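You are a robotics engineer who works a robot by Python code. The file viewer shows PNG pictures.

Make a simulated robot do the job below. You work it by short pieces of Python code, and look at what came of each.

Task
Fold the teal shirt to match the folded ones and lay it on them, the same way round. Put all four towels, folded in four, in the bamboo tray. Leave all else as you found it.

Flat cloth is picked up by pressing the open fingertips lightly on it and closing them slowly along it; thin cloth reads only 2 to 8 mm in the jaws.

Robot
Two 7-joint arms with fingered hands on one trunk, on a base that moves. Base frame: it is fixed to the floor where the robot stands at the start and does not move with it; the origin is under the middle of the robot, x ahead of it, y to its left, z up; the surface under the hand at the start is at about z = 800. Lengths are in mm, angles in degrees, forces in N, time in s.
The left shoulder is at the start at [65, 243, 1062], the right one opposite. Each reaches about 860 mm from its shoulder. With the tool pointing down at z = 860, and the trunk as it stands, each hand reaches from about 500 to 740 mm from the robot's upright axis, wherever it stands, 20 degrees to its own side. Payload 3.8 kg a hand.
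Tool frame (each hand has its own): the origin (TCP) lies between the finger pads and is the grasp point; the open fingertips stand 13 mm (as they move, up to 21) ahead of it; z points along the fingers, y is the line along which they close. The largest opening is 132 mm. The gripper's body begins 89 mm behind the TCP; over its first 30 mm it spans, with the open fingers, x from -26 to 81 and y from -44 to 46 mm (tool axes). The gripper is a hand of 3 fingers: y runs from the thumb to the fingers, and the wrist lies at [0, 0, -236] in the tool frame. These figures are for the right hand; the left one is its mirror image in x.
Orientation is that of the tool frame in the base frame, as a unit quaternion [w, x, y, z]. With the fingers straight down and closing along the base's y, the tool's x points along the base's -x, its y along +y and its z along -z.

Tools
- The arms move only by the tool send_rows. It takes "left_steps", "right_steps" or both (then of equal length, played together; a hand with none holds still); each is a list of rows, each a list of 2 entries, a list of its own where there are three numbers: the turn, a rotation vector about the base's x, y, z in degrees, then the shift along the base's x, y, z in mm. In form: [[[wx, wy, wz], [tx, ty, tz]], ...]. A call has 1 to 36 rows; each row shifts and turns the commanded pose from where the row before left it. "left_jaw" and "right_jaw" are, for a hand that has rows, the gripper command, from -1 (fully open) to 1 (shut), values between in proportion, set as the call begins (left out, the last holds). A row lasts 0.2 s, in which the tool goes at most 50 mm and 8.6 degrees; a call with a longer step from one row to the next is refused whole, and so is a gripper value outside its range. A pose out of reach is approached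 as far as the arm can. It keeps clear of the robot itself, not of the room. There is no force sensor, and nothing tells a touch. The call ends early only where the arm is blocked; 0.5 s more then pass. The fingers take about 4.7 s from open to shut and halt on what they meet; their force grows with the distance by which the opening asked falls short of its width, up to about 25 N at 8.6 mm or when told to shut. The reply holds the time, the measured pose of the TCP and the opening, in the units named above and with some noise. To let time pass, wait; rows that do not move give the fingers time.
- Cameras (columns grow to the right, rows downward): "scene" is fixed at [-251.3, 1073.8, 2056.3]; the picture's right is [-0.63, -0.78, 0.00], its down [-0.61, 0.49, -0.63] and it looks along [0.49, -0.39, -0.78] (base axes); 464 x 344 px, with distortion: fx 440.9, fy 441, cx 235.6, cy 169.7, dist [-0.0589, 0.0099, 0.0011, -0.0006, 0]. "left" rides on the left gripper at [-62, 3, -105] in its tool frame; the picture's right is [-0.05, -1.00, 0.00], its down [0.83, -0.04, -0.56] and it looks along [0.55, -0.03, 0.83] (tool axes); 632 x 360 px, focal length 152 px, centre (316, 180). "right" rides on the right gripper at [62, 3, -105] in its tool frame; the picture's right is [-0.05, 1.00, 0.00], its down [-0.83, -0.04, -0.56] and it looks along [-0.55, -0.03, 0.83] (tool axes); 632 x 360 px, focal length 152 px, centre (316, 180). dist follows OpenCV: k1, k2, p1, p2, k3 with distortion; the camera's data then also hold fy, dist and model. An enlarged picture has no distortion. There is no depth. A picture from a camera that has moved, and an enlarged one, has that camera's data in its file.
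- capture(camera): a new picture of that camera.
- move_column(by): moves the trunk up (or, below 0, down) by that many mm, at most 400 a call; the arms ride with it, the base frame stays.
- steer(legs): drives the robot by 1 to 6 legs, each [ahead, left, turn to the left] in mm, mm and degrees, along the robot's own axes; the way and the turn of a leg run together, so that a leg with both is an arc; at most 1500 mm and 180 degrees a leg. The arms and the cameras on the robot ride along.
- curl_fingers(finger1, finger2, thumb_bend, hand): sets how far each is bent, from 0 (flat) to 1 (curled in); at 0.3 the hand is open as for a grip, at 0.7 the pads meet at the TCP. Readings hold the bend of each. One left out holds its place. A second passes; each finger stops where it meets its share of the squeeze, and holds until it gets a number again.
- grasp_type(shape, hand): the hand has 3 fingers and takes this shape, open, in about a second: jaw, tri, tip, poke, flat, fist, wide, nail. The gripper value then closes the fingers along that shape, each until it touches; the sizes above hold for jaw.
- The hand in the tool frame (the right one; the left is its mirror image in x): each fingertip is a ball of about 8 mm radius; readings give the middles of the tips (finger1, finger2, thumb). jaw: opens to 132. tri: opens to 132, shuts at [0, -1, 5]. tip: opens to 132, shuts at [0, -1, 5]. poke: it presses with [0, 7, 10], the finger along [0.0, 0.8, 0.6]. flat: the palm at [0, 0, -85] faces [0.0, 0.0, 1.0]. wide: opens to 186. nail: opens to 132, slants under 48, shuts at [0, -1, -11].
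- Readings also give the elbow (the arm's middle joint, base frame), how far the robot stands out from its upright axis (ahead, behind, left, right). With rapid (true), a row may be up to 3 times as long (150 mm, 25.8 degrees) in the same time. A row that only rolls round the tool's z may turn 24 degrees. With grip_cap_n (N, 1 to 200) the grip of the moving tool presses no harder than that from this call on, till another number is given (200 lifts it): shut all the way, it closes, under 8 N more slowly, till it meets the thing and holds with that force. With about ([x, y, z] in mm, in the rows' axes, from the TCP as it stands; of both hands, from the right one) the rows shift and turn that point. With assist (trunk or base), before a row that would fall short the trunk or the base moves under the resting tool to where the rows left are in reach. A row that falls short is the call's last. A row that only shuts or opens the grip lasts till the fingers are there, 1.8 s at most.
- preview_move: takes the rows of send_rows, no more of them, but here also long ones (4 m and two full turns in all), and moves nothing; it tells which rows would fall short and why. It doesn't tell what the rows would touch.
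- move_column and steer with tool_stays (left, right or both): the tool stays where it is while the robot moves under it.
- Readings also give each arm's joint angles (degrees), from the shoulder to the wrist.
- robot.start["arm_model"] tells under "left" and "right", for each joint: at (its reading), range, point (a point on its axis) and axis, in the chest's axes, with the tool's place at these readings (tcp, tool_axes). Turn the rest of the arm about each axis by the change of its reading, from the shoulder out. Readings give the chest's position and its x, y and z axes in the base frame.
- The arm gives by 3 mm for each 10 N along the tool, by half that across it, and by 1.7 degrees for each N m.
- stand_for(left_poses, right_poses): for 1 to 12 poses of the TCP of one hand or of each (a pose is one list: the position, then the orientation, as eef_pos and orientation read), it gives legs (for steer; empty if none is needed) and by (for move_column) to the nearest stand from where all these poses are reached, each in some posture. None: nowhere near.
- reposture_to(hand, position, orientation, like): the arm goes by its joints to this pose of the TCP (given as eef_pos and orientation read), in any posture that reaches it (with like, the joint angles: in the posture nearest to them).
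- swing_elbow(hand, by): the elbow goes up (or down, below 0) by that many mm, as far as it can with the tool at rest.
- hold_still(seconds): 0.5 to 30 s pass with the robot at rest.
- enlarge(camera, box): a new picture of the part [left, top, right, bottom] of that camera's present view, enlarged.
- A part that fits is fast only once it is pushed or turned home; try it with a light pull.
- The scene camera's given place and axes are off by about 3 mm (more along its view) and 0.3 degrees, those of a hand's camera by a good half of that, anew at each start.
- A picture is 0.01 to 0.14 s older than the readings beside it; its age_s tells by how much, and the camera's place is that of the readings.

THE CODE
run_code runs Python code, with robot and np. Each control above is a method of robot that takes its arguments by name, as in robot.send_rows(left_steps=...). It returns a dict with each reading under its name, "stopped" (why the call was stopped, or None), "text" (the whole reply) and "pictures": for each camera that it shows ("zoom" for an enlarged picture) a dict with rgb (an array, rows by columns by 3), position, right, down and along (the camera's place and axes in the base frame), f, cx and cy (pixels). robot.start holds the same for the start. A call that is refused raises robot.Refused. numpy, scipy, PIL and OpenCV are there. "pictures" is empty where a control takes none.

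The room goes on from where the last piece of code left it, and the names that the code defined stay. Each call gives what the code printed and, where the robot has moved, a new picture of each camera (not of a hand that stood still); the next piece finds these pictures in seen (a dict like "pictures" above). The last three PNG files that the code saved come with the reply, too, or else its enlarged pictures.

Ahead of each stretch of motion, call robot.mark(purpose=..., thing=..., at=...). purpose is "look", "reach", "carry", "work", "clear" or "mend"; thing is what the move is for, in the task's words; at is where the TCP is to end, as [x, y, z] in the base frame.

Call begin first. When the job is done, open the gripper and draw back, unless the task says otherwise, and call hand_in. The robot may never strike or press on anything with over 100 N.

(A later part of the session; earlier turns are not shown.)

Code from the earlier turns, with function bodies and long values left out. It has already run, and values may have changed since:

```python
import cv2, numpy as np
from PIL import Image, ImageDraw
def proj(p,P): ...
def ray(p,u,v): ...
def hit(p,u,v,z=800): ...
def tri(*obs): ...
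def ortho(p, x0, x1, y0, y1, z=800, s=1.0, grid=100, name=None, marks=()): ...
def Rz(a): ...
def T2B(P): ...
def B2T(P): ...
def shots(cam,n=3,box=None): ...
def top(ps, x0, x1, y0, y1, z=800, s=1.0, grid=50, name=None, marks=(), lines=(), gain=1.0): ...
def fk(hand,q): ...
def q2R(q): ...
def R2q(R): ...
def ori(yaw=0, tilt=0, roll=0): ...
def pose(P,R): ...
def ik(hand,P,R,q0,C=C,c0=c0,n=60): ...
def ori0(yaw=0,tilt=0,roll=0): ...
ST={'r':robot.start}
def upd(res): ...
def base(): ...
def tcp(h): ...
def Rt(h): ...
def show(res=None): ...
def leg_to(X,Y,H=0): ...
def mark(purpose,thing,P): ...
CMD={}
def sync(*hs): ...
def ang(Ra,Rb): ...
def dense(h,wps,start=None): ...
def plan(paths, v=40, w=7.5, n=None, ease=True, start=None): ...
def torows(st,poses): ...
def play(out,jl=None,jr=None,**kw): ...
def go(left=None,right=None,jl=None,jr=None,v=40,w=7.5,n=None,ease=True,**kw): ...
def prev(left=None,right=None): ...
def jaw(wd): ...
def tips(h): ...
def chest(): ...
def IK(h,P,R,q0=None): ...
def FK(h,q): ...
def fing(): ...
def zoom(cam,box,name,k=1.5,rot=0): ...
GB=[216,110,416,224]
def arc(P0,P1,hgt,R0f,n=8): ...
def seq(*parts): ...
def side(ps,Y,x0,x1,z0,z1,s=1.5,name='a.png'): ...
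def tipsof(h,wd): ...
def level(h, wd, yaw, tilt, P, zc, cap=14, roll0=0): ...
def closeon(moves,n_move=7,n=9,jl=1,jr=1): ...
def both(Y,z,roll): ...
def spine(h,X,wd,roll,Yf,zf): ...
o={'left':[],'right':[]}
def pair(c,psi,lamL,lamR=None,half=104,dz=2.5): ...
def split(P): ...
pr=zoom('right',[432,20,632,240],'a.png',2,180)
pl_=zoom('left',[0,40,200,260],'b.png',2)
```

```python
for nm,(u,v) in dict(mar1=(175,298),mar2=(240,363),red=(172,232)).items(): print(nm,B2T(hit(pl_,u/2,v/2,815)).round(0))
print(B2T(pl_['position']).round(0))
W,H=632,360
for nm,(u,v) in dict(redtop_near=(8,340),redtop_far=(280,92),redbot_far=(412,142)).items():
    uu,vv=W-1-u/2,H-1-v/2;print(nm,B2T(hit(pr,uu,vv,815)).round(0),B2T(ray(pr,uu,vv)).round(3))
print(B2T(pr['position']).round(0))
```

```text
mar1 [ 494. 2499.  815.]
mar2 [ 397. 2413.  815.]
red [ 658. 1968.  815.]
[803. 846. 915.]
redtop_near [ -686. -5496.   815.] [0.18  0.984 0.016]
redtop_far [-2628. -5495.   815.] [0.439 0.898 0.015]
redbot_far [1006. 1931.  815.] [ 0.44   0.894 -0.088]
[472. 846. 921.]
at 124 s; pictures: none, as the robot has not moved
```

```python
mark('carry','teal shirt',[740,1004,1195])
P=[pair([638,925,880],3,15),pair([650,975,980],10,-5,15),pair([670,1005,1080],22,-25,15),pair([710,1000,1170],45,-45,-15),pair([740,900,1195],90,-50)]
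go(**split(P),v=32,w=6)
fing();show()
_=zoom('scene',[0,170,232,344],'a.png',2)
```

```text
rows 28 err {'left': [-0.1, 1.7, -0.3, np.float64(0.1)], 'right': [-0.2, 1.9, -0.4, np.float64(0.2)]} w 4.3 0.9 stopped None
left [[-11.1, 6.8, 5.6], [11.5, 6.0, 4.8], [-0.2, -14.0, 3.8]] [0.71, 0.71, 0.67] tipz [1183.4 1184.5 1200.5]
right [[12.3, 5.4, 6.4], [-12.6, 5.7, 6.1], [0.0, -14.4, 3.9]] [0.71, 0.7, 0.67] tipz [1188.9 1188.8 1205.7]
t 130.2 base [1.452e+02 8.126e+02 3.000e-01] stopped None chest [ 189.  813. 1073.] pitch 26.9
left [ 739.9 1005.7 1192.2] z [ 0.76 -0.   -0.64] y [-0.64  0.   -0.76] w 4.3 q [135.7, 75.8, -65.1, 107.2, -103.2, 89.1, 61.3] elb [ 442. 1253. 1223.]
right [ 739.8  797.9 1197.1] z [ 0.77 -0.   -0.64] y [-0.64 -0.   -0.77] w 0.9 q [152.4, 49.9, -82.9, 93.8, 79.0, -86.5, -102.9] elb [ 480.  516. 1291.]
at 131 s; pictures: scene, right, left, a.png
```

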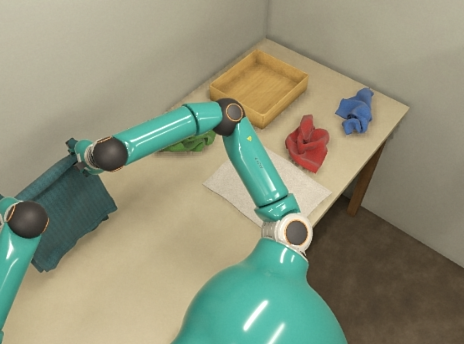

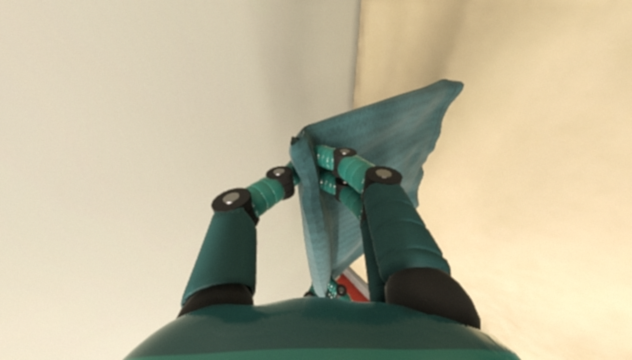

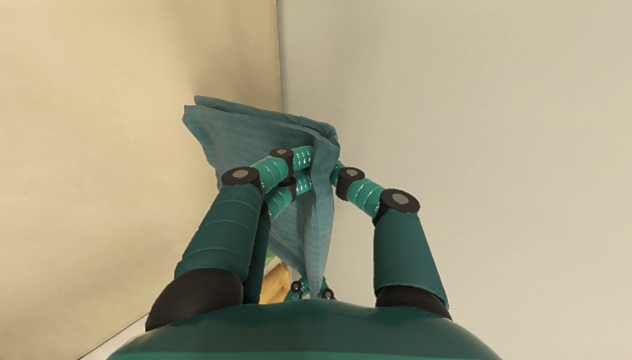

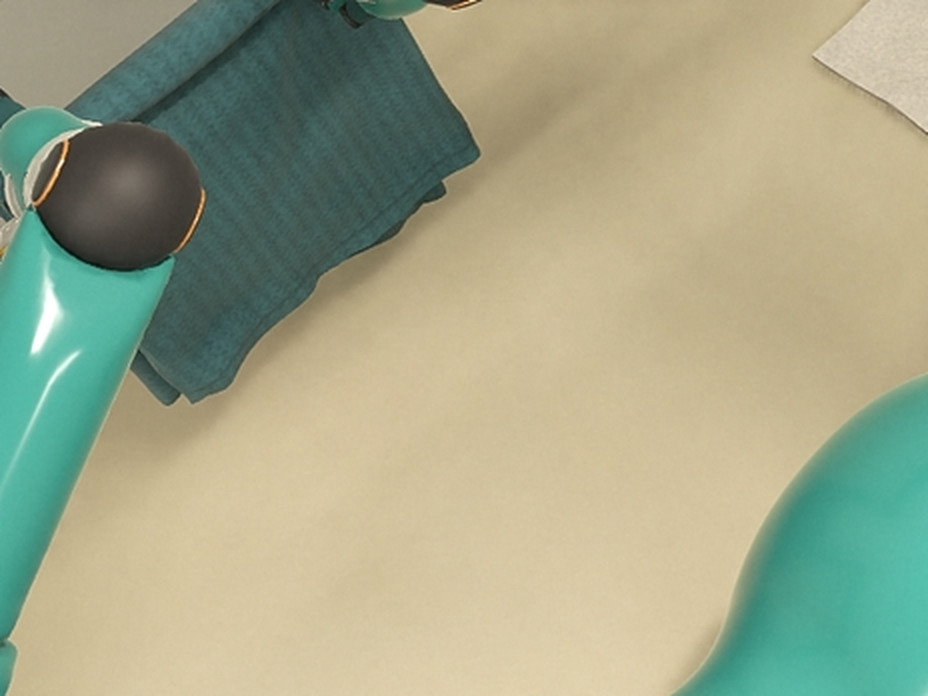

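```python
def front(ps,X,y0,y1,z0,z1,s=1.5,name='a.png',gain=1.2):
    W=int((y1-y0)*s);H=int((z1-z0)*s)
    yy,zz=np.meshgrid(y1-(np.arange(W)+.5)/s,z1-(np.arange(H)+.5)/s)
    P=T2B(np.stack([np.full_like(yy,X),yy,zz],-1));acc=np.zeros((H,W,3));wt=np.zeros((H,W))
    for p in ps:
        uv=proj(p,P).astype(np.float32);h,w=p['rgb'].shape[:2]
        m=np.clip(np.minimum(np.minimum(uv[...,0],w-1-uv[...,0]),np.minimum(uv[...,1],h-1-uv[...,1])),0,30)
        acc+=cv2.remap(p['rgb'],uv[...,0],uv[...,1],cv2.INTER_CUBIC)*m[...,None];wt+=m
    im=Image.fromarray(np.clip(gain*acc/np.maximum(wt,1e-9)[...,None],0,255).astype(np.uint8));d=ImageDraw.Draw(im,'RGBA')
    for y in range(int(np.ceil(y0/50))*50,int(y1)+1,50): d.line([((y1-y)*s,0),((y1-y)*s,H)],fill=(255,255,255,70));d.text(((y1-y)*s+2,2),str(y),fill=(255,0,255,255))
    for z in range(int(np.ceil(z0/50))*50,int(z1)+1,50): d.line([(0,(z1-z)*s),(W,(z1-z)*s)],fill=(255,255,255,70));d.text((2,(z1-z)*s),str(z),fill=(255,0,255,255))
    im.save(name)
sc=shots('scene',3,(0,120,180,290))
front(sc,755,700,1100,780,1250,name='a.png')
l=shots('left',3,(150,60,360,300));r=shots('right',3,(280,50,490,300))
side(l,1035,600,900,780,1250,name='b.png');side(r,768,600,900,780,1250,name='c.png')
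```

```text
at 131 s; pictures: a.png, b.png, c.png
```

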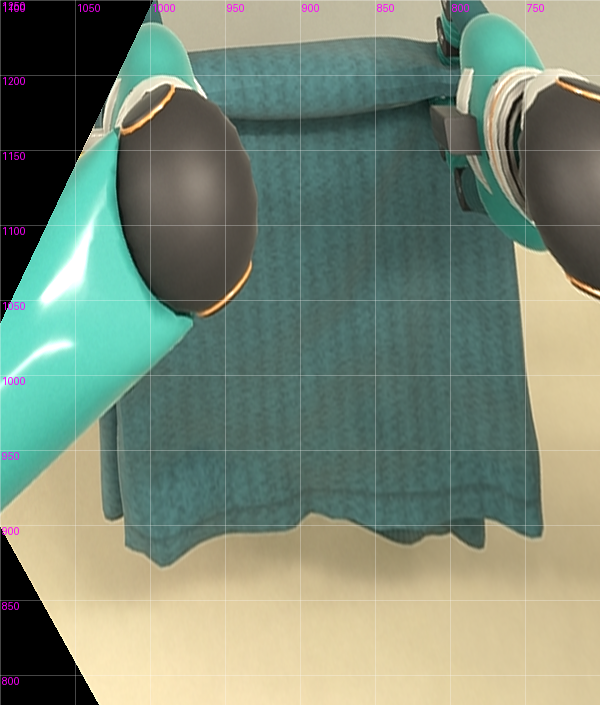

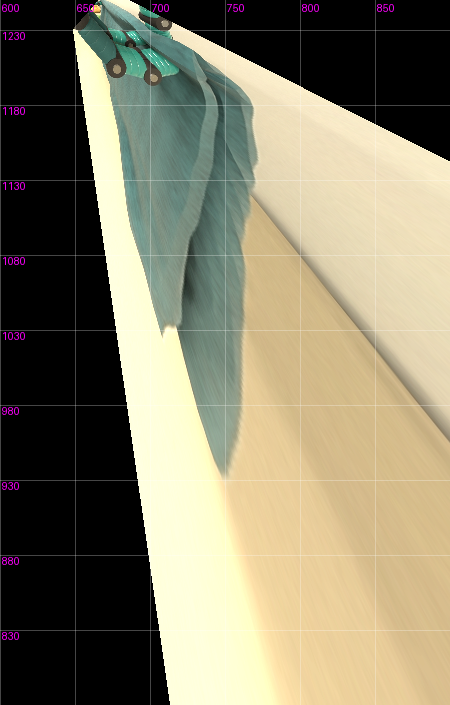

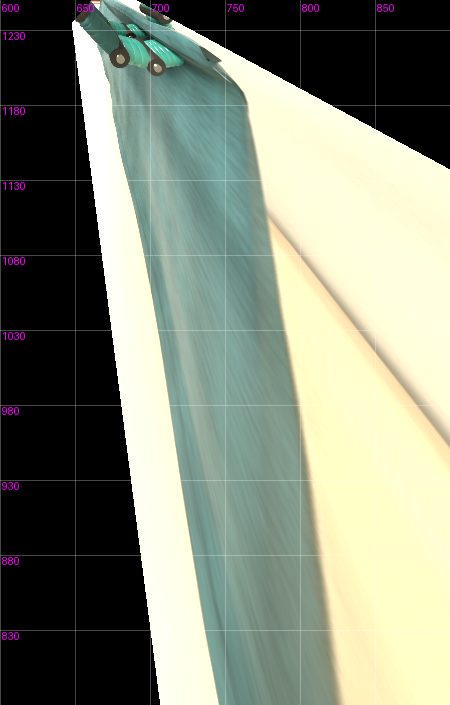

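```python
mark('carry','teal shirt',[482,1652,862])
res=upd(robot.steer(legs=[leg_to(60,1520,0)]));show();sync()
l=shots('left',3,(0,0,360,330));r=shots('right',3,(280,0,632,330))
_=top(l,380,900,1330,1780,z=838,s=1.8,name='a.png')
_=top(r,380,900,1330,1780,z=843,s=1.8,name='b.png')
```

```text
t 141.7 base [6.6400e+01 1.5161e+03 4.0000e-01] stopped stopped in leg 1: the robot was blocked (the scanner: something stands in the base's way); the commanded pose is now the measured one chest [ 108. 1516. 1073.] pitch 26.9
left [ 659.  1706.4 1192.2] z [ 0.76 -0.01 -0.65] y [-0.65  0.   -0.76] w 4.3 q [135.6, 75.8, -65.1, 107.1, -103.1, 89.0, 61.2] elb [ 362. 1955. 1223.]
right [ 658.7 1498.9 1196.8] z [ 0.77 -0.   -0.64] y [-0.64  0.   -0.77] w 0.9 q [152.4, 49.8, -82.9, 93.6, 79.0, -86.6, -102.8] elb [ 397. 1217. 1291.]
at 142 s; pictures: scene, right, left, a.png, b.png
```

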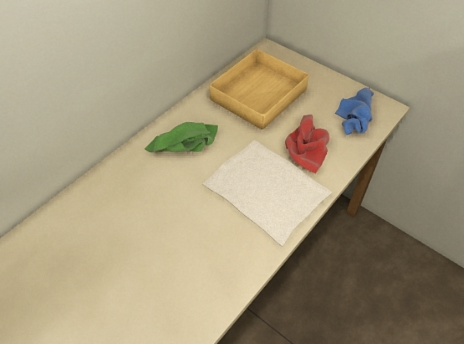

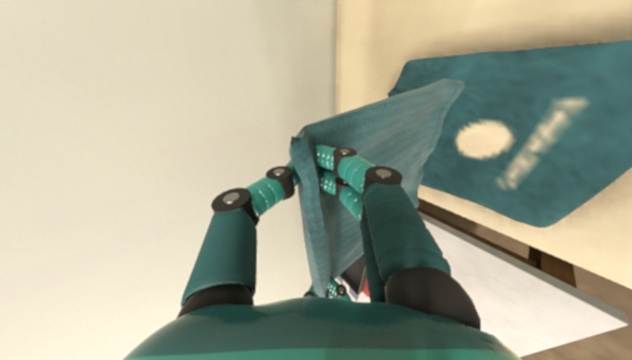

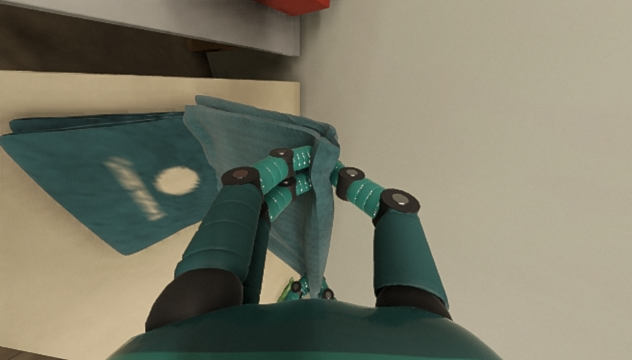

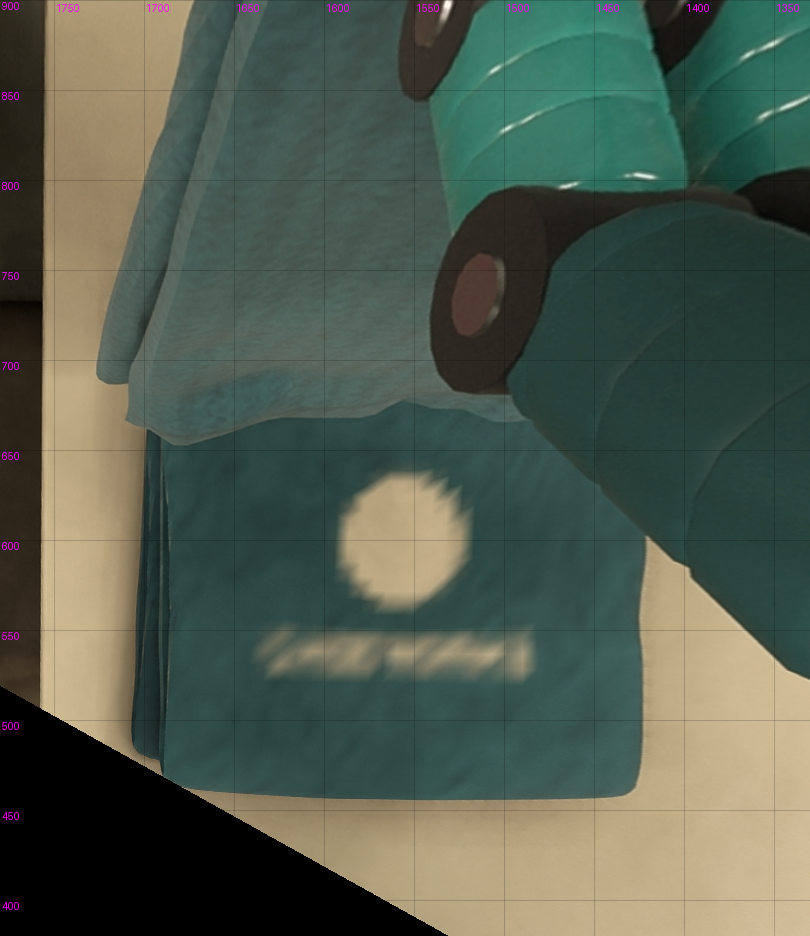

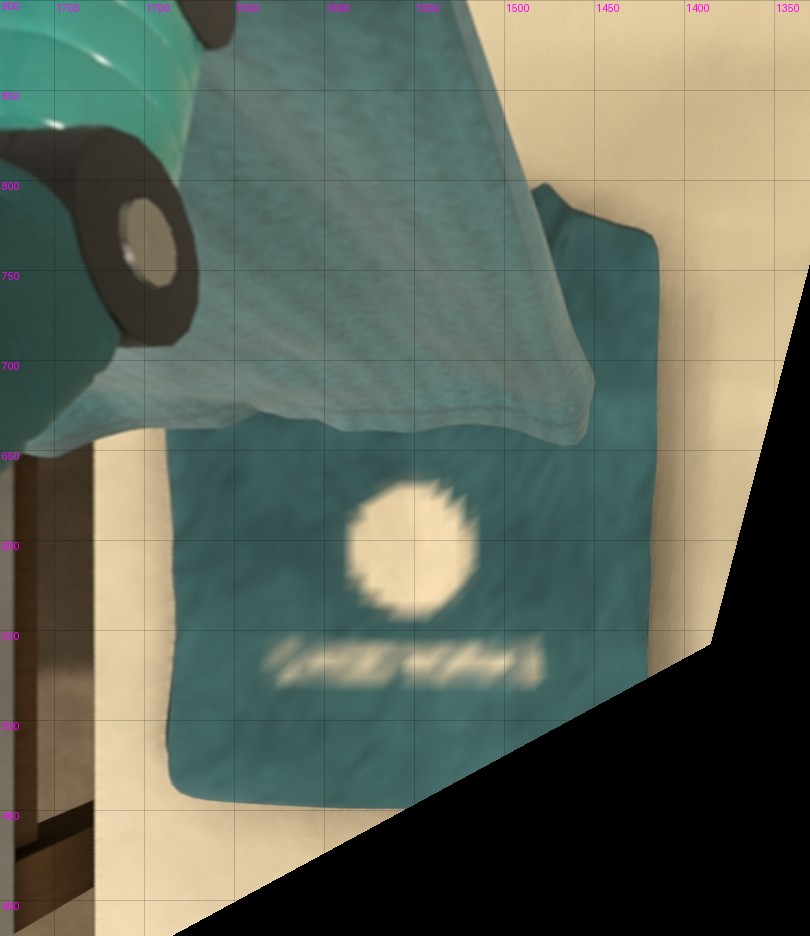

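```python
print(ST['r']['text'][:300])
A=[pair([760,1575,1192],90,-50),pair([826,1562,1184],90,-52)]
B=[pair([790,1562,1146],90,-52),pair([700,1561,1066],90,-50),pair([600,1560,972],90,-48),pair([525,1558,900],90,-45),pair([484,1557,868],90,-42)]
prev(**split(A+B))
for h,k in(('left',0),('right',1)):
    q=None
    for p in A+B:
        q,e=IK(h,*p[k],q);print('  ',h,q.round(0),round(e,1),FK(h,q)[2][3].round(0))
```

```text
time: 141.7
left_eef_pos: [296.1, 1805.1, 1192.2]
left_orientation: [-0.326, 0.702, -0.575, 0.267]
left_grip_width: 4.3
left_shape: jaw
left_bend: [0.71, 0.71, 0.67]
left_fingertips: [[-11.1, 6.8, 5.6], [11.5, 6.0, 4.8], [-0.2, -14.0, 3.8]]
left_joint angles: [135.6, 75.8, -65.1, 107.1, -103.1, 89.0
left hand would fall short: row 6, 7 (row 6: joint 4 at its end (1 is at the shoulder); short by 43.0 mm and 1.0 degrees; the last pose is in reach with the trunk moved by 100.0 mm; with assist the robot looks for a place from which the rows are in reach)
left fingertips at the last pose, as now bent (base frame): [[130.0, 1736.0, 857.0], [136.0, 1713.0, 858.0], [147.0, 1727.0, 872.0]]
right fingertips at the last pose, as now bent (base frame): [[179.0, 1509.0, 863.0], [174.0, 1533.0, 862.0], [189.0, 1524.0, 877.0]]
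   left [ 134.   62.  -69.   84. -109.   82.   52.] 0.0 [ 411. 1894. 1219.]
   left [ 133.   53.  -70.   68. -113.   75.   46.] 0.2 [ 435. 1850. 1210.]
   left [ 130.   60.  -71.   84. -115.   76.   56.] 0.1 [ 425. 1887. 1196.]
   left [ 124.   69.  -72.  112. -118.   80.   74.] 0.0 [ 402. 1937. 1175.]
   left [ 116.   73.  -75.  136. -127.   86.   93.] 0.1 [ 391. 1960. 1148.]
   left [  77.   53.  -41.  144. -141.  115.   81.] 16.4 [ 399. 1928.  957.]
   left [  83.   53.  -52.  144. -135.  115.   92.] 36.6 [ 412. 1920.  975.]
   right [ 147.   46.  -84.   74.   77.  -78. -119.] 0.0 [ 419. 1231. 1265.]
   right [ 143.   41.  -85.   58.   75.  -70. -128.] 0.3 [ 436. 1257. 1244.]
   right [ 142.   48.  -87.   76.   71.  -72. -116.] 0.2 [ 431. 1219. 1241.]
   right [140.  56. -89. 105.  66. -76. -95.] 0.1 [ 422. 1174. 1232.]
   right [135.  56. -92. 128.  58. -84. -73.] 0.1 [ 429. 1167. 1211.]
   right [130.  50. -96. 140.  53. -91. -57.] 0.4 [ 450. 1192. 1180.]
   right [ 156.   35. -124.  144.   54.  -69.  -30.] 0.5 [ 409. 1297. 1287.]
at 142 s; pictures: scene
```

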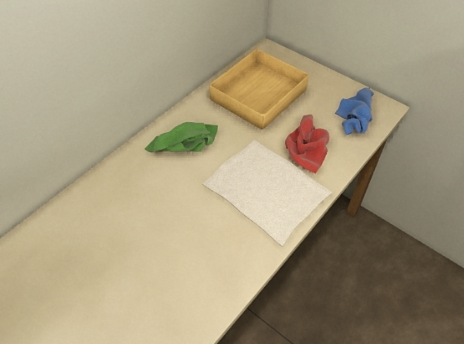

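```python
B=[pair([790,1562,1146],90,-52),pair([700,1561,1066],90,-48),pair([600,1560,972],90,-40),pair([525,1558,902],90,-30),pair([484,1557,868],90,-22)]
txt=robot.preview_move(**{h+'_steps':torows(CMD[h],p) for h,p in split(A+B).items()})['text'];print(txt[:300])
if txt.startswith('every'):
    mark('carry','teal shirt',[484,1661,866])
    play(seq((split(A),dict(v=22)),(split(B),dict(v=26))))
    fing()
    l=shots('left',3,(0,0,632,330));r=shots('right',3,(0,0,632,330))
    _=top(l,400,900,1330,1780,z=852,s=1.8,name='a.png')
    _=top(r,400,900,1330,1780,z=857,s=1.8,name='b.png')
```

```text
every row is in reach
left fingertips at the last pose, as now bent (base frame): [[127.0, 1736.0, 858.0], [133.0, 1712.0, 858.0], [148.0, 1728.0, 867.0]]
right fingertips at the last pose, as now bent (base frame): [[177.0, 1509.0, 863.0], [171.0, 1532.0, 863.0], [191.0, 1524.0, 872.0]]
rows 30 err {'left': [0.5, -0.2, 0.0, np.float64(0.2)], 'right': [0.4, -0.4, 1.0, np.float64(0.3)]} w 4.3 0.9 stopped None
left [[-12.6, 7.4, 5.2], [11.5, 6.2, 6.6], [0.4, -13.4, 2.8]] [0.7, 0.7, 0.66] tipz [857.9 857.  868. ]
right [[12.3, 5.4, 6.4], [-11.9, 6.7, 6.1], [0.0, -14.4, 3.9]] [0.71, 0.7, 0.67] tipz [863.6 863.3 873.3]
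at 149 s; pictures: scene, right, left, a.png, b.png
```

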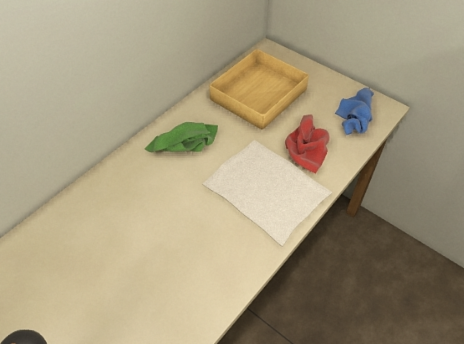

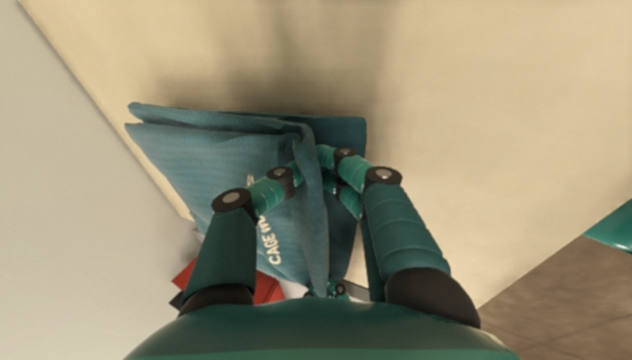

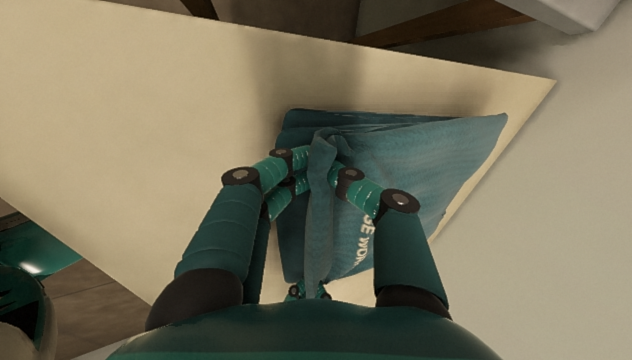

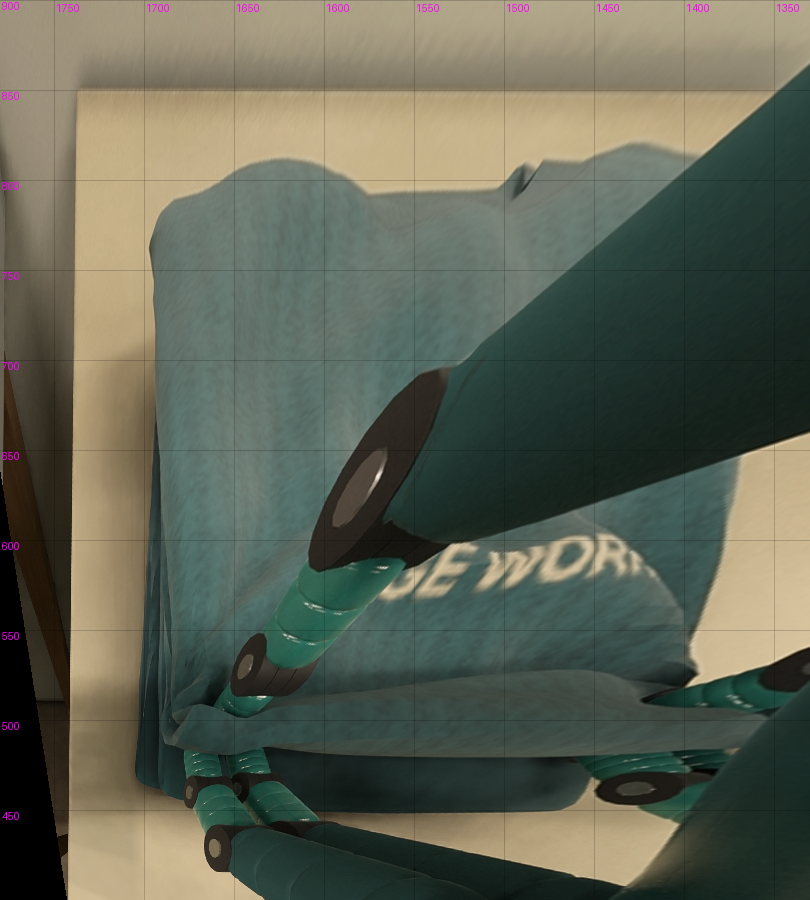

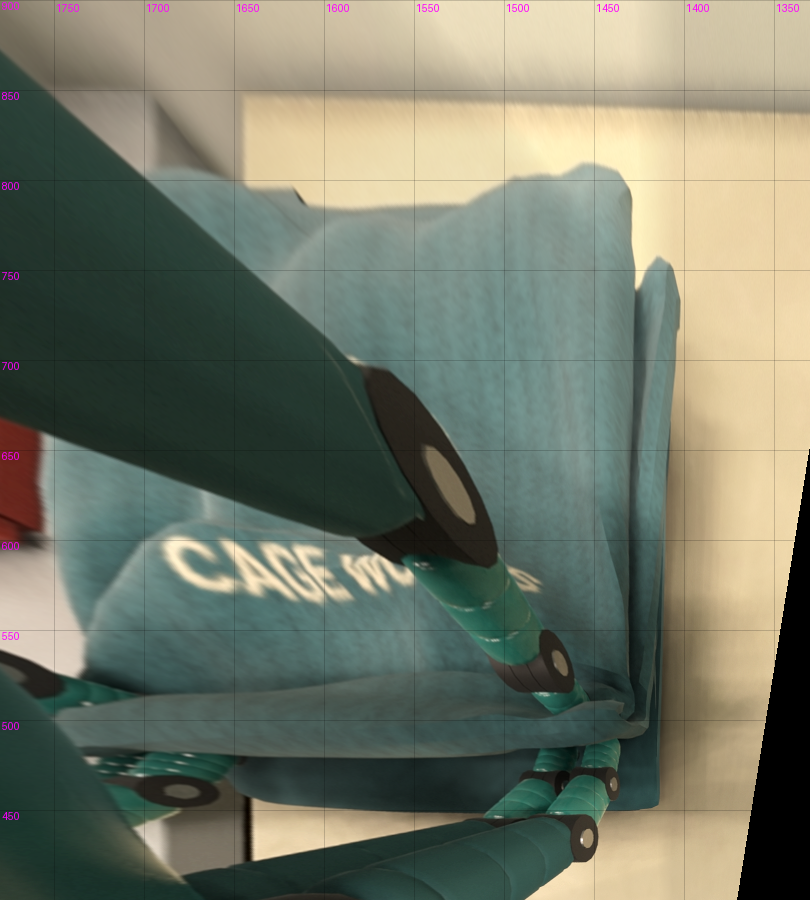

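```python
mark('clear','teal shirt',[480,1680,990])
go(**split([pair([479,1556,863],90,-20)]),n=2)
C1=[pair([478,1556,866],90,-20)]
C2=[pair([462,1556,882],90,-14),pair([452,1556,915],90,-8,half=108),pair([480,1550,985],90,-8,half=130)]
txt=robot.preview_move(**{h+'_steps':torows(CMD[h],p) for h,p in split(C1+C2).items()})['text'];print(txt[:300])
if txt.startswith('every'):
    play(seq((split(C1),dict(n=4,ease=False)),(split(C2),dict(v=20))),jl=jaw(50),jr=jaw(50))
    l=shots('left',3,(0,0,632,330));r=shots('right',3,(0,0,632,330))
    _=top(l,400,900,1330,1780,z=862,s=1.8,name='a.png')
    _=top(r,400,900,1330,1780,z=866,s=1.8,name='b.png')
```

```text
rows 2 err {'left': [0.8, 0.1, 1.3, np.float64(0.4)], 'right': [0.9, 0.2, 1.4, np.float64(0.2)]} w 4.0 0.9 stopped None
every row is in reach
left fingertips at the last pose, as now bent (base frame): [[117.0, 1753.0, 975.0], [123.0, 1730.0, 975.0], [139.0, 1745.0, 981.0]]
right fingertips at the last pose, as now bent (base frame): [[177.0, 1475.0, 980.0], [170.0, 1498.0, 981.0], [193.0, 1491.0, 985.0]]
rows 13 err {'left': [0.1, -0.8, 0.6, np.float64(0.1)], 'right': [0.5, -0.6, 0.3, np.float64(0.3)]} w 50.8 50.5 stopped None
at 154 s; pictures: scene, right, left, a.png, b.png
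```

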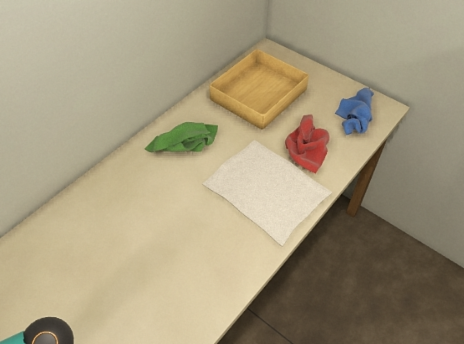

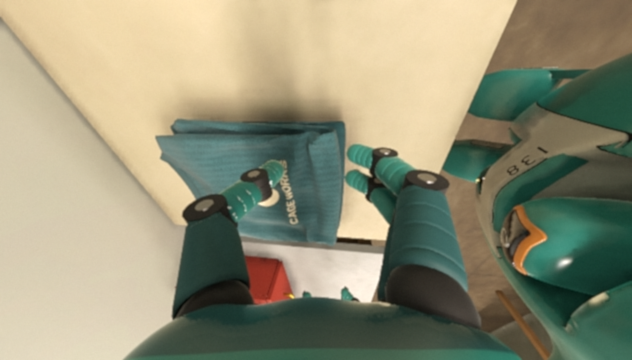

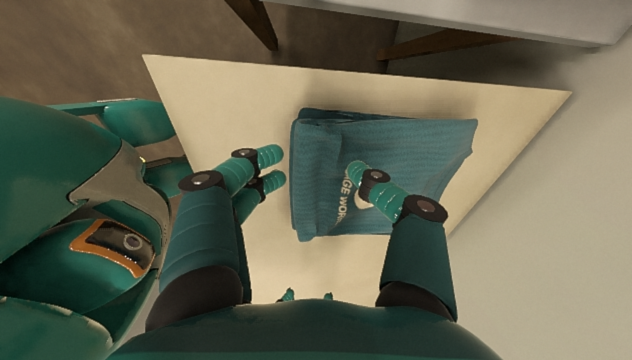

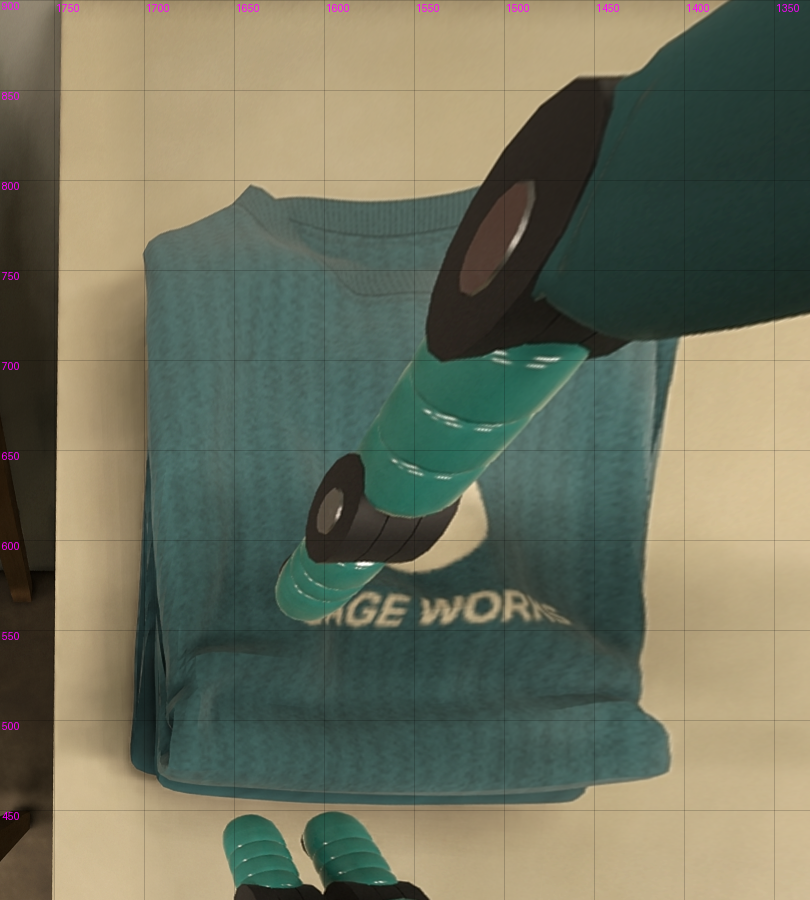

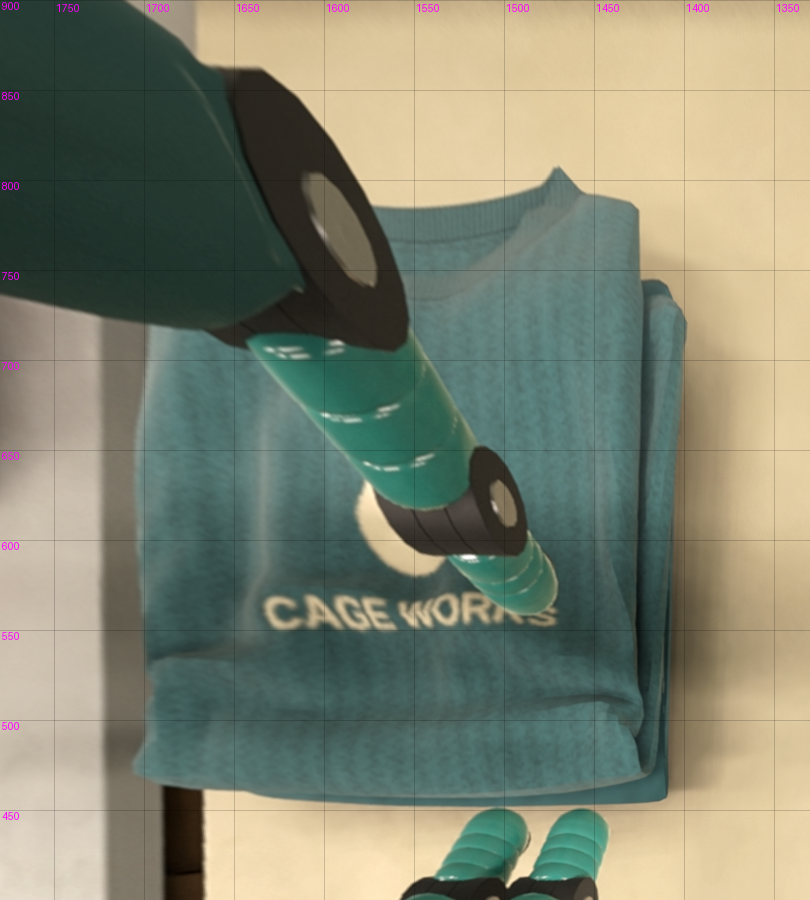

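```python
pa=zoom('left',[270,95,490,255],'a.png',2)
pb=zoom('right',[145,105,365,255],'b.png',2)
show()
```

```text
t 153.7 base [6.6400e+01 1.5161e+03 4.0000e-01] stopped None chest [ 108. 1516. 1073.] pitch 26.9
left [ 480.1 1679.2  983.1] z [ 0.14 -0.   -0.99] y [-0.99 -0.   -0.14] w 50.8 q [122.3, 76.2, -66.6, 127.2, -74.0, 93.9, 80.4] elb [ 374. 1967. 1178.]
right [ 480.5 1419.4  987.8] z [ 0.14 -0.   -0.99] y [-0.99  0.   -0.14] w 50.5 q [135.7, 65.1, -79.8, 122.3, 108.3, -87.5, -93.1] elb [ 402. 1124. 1220.]
at 154 s; pictures: a.png, b.png
```

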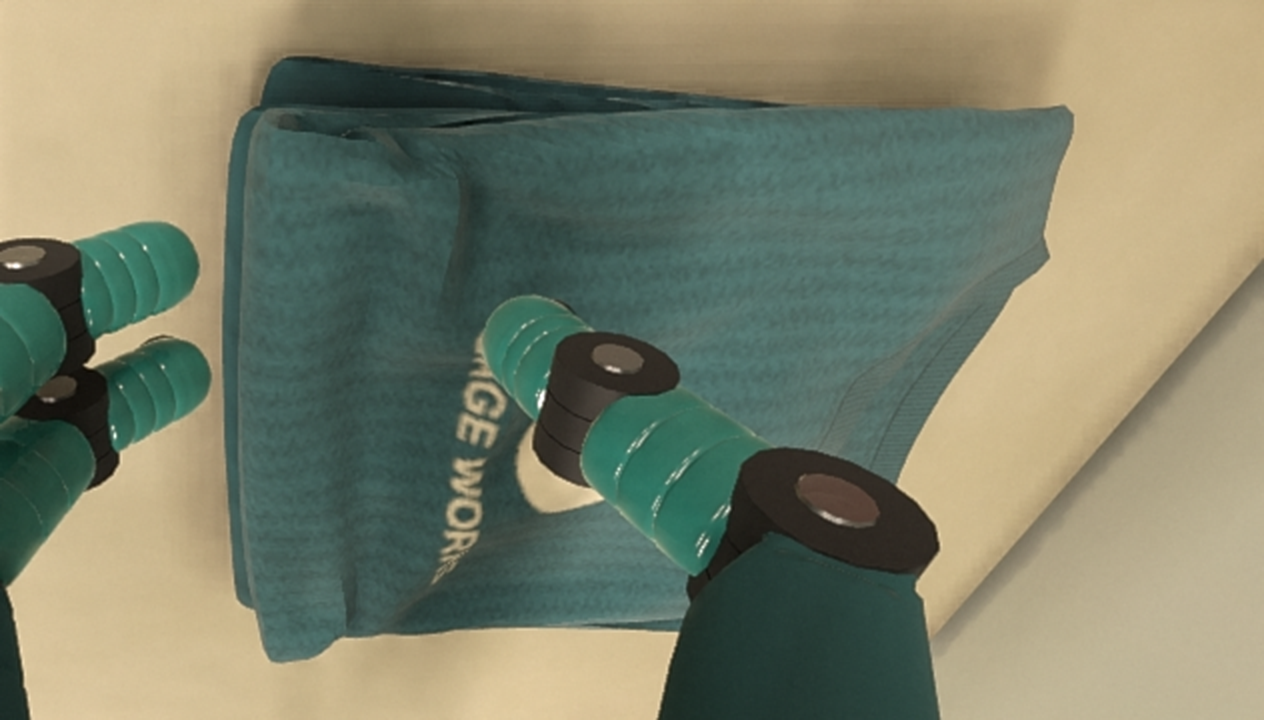

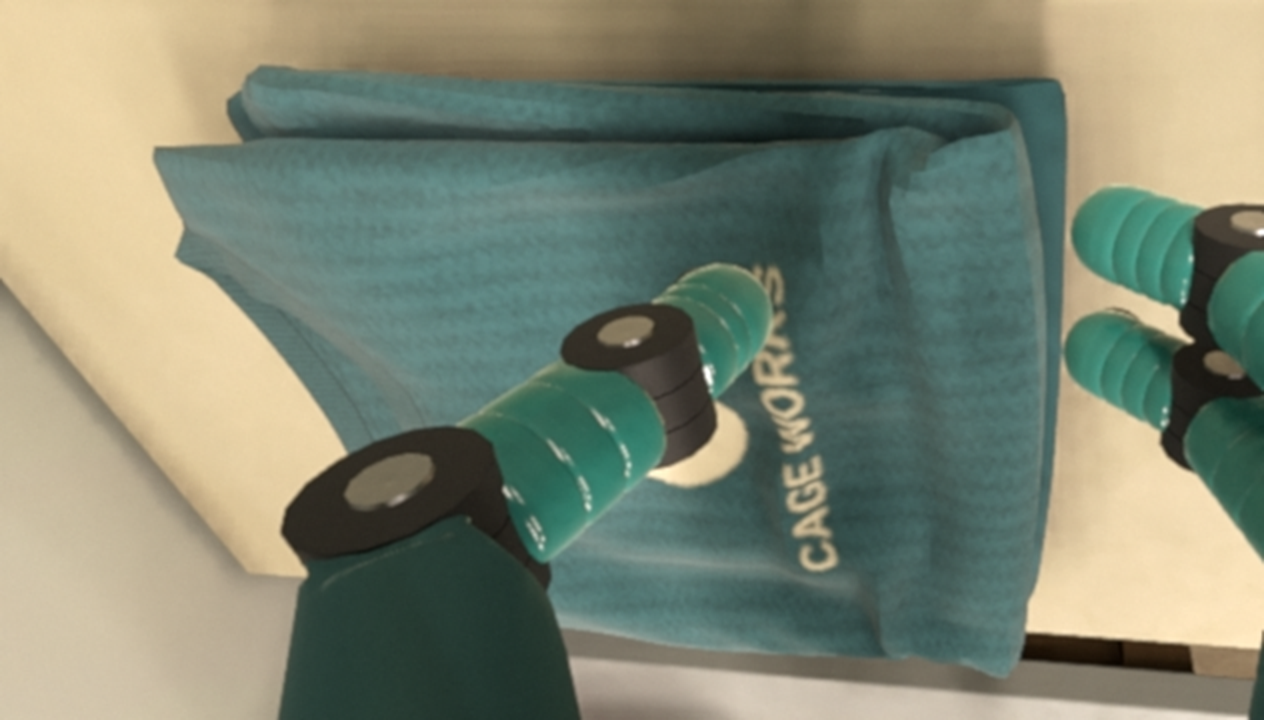

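```python
sc2=shots('scene',6,(130,35,420,255))
_=top(sc2,250,1030,-420,520,z=805,s=1.7,name='a.png')
pr_=zoom('scene',[272,110,350,176],'b.png',2.5)
pg_=zoom('scene',[140,108,222,168],'c.png',2.5)
```

```text
at 154 s; pictures: a.png, b.png, c.png
```

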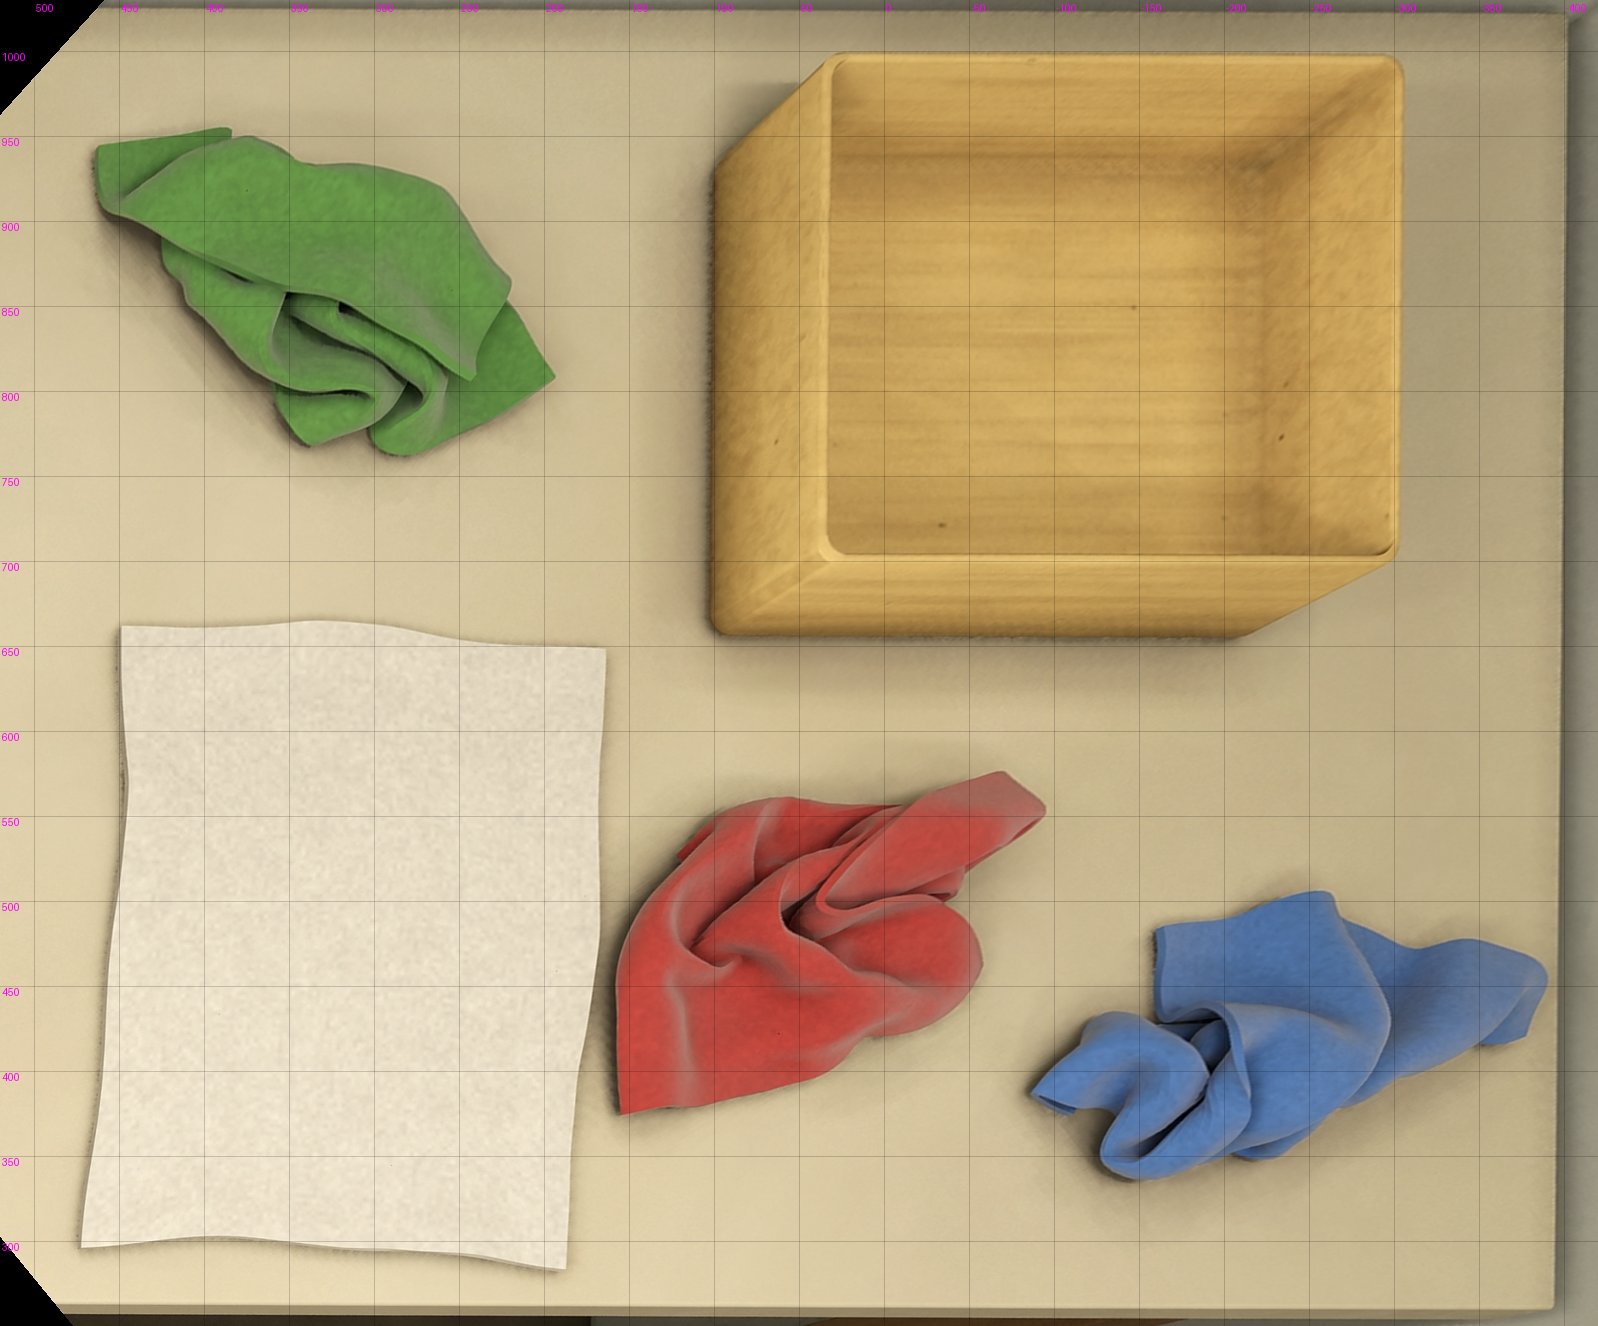

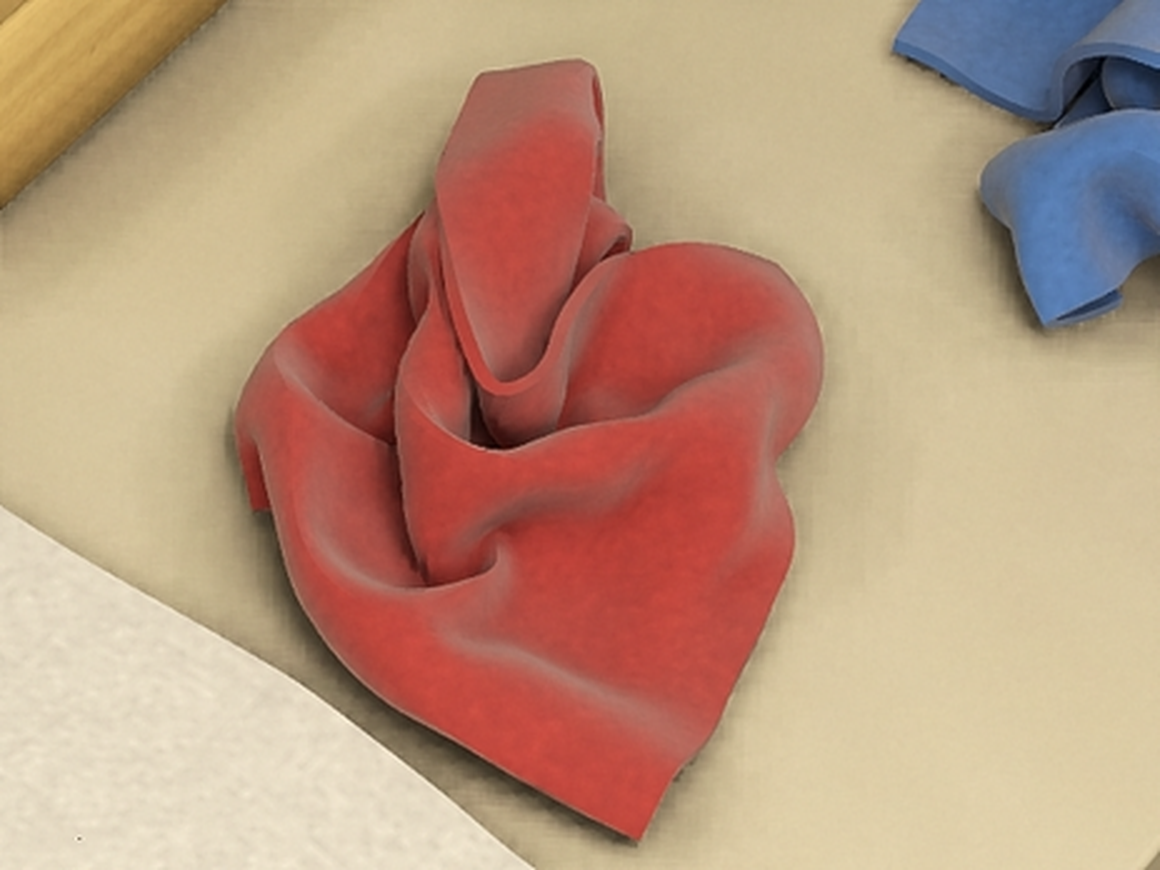

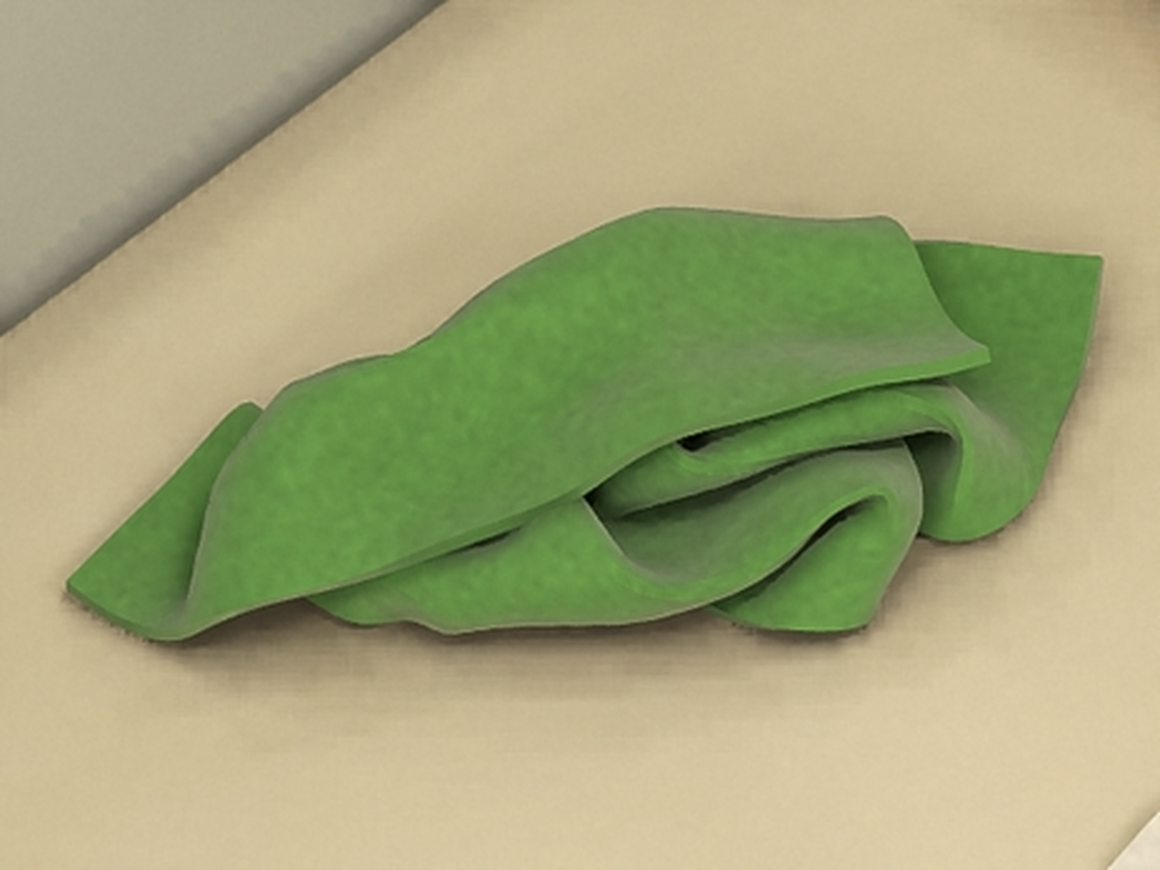

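```python
mark('reach','white towel',[305,458,860])
res=upd(robot.steer(legs=[leg_to(-45,330,0)]));show();sync()
l=shots('left',3,(0,0,632,300));r=shots('right',3,(0,0,632,300))
_=top(l,250,720,120,540,z=800,s=2,name='a.png')
_=top(r,250,720,120,540,z=805,s=2,name='b.png')
```

```text
t 164.1 base [-56.1 336.6  -0.6] stopped None chest [ -15.  336. 1074.] pitch 26.9
left [358.4 495.7 982.4] z [ 0.14 -0.   -0.99] y [-0.99  0.01 -0.14] w 50.8 q [122.3, 76.2, -66.6, 127.3, -74.1, 93.9, 80.5] elb [ 256.  785. 1178.]
right [356.2 235.3 987.7] z [ 0.14 -0.   -0.99] y [-0.99  0.01 -0.14] w 50.5 q [135.7, 65.1, -79.8, 122.4, 108.3, -87.5, -93.1] elb [ 275.  -58. 1220.]
at 164 s; pictures: scene, right, left, a.png, b.png
```

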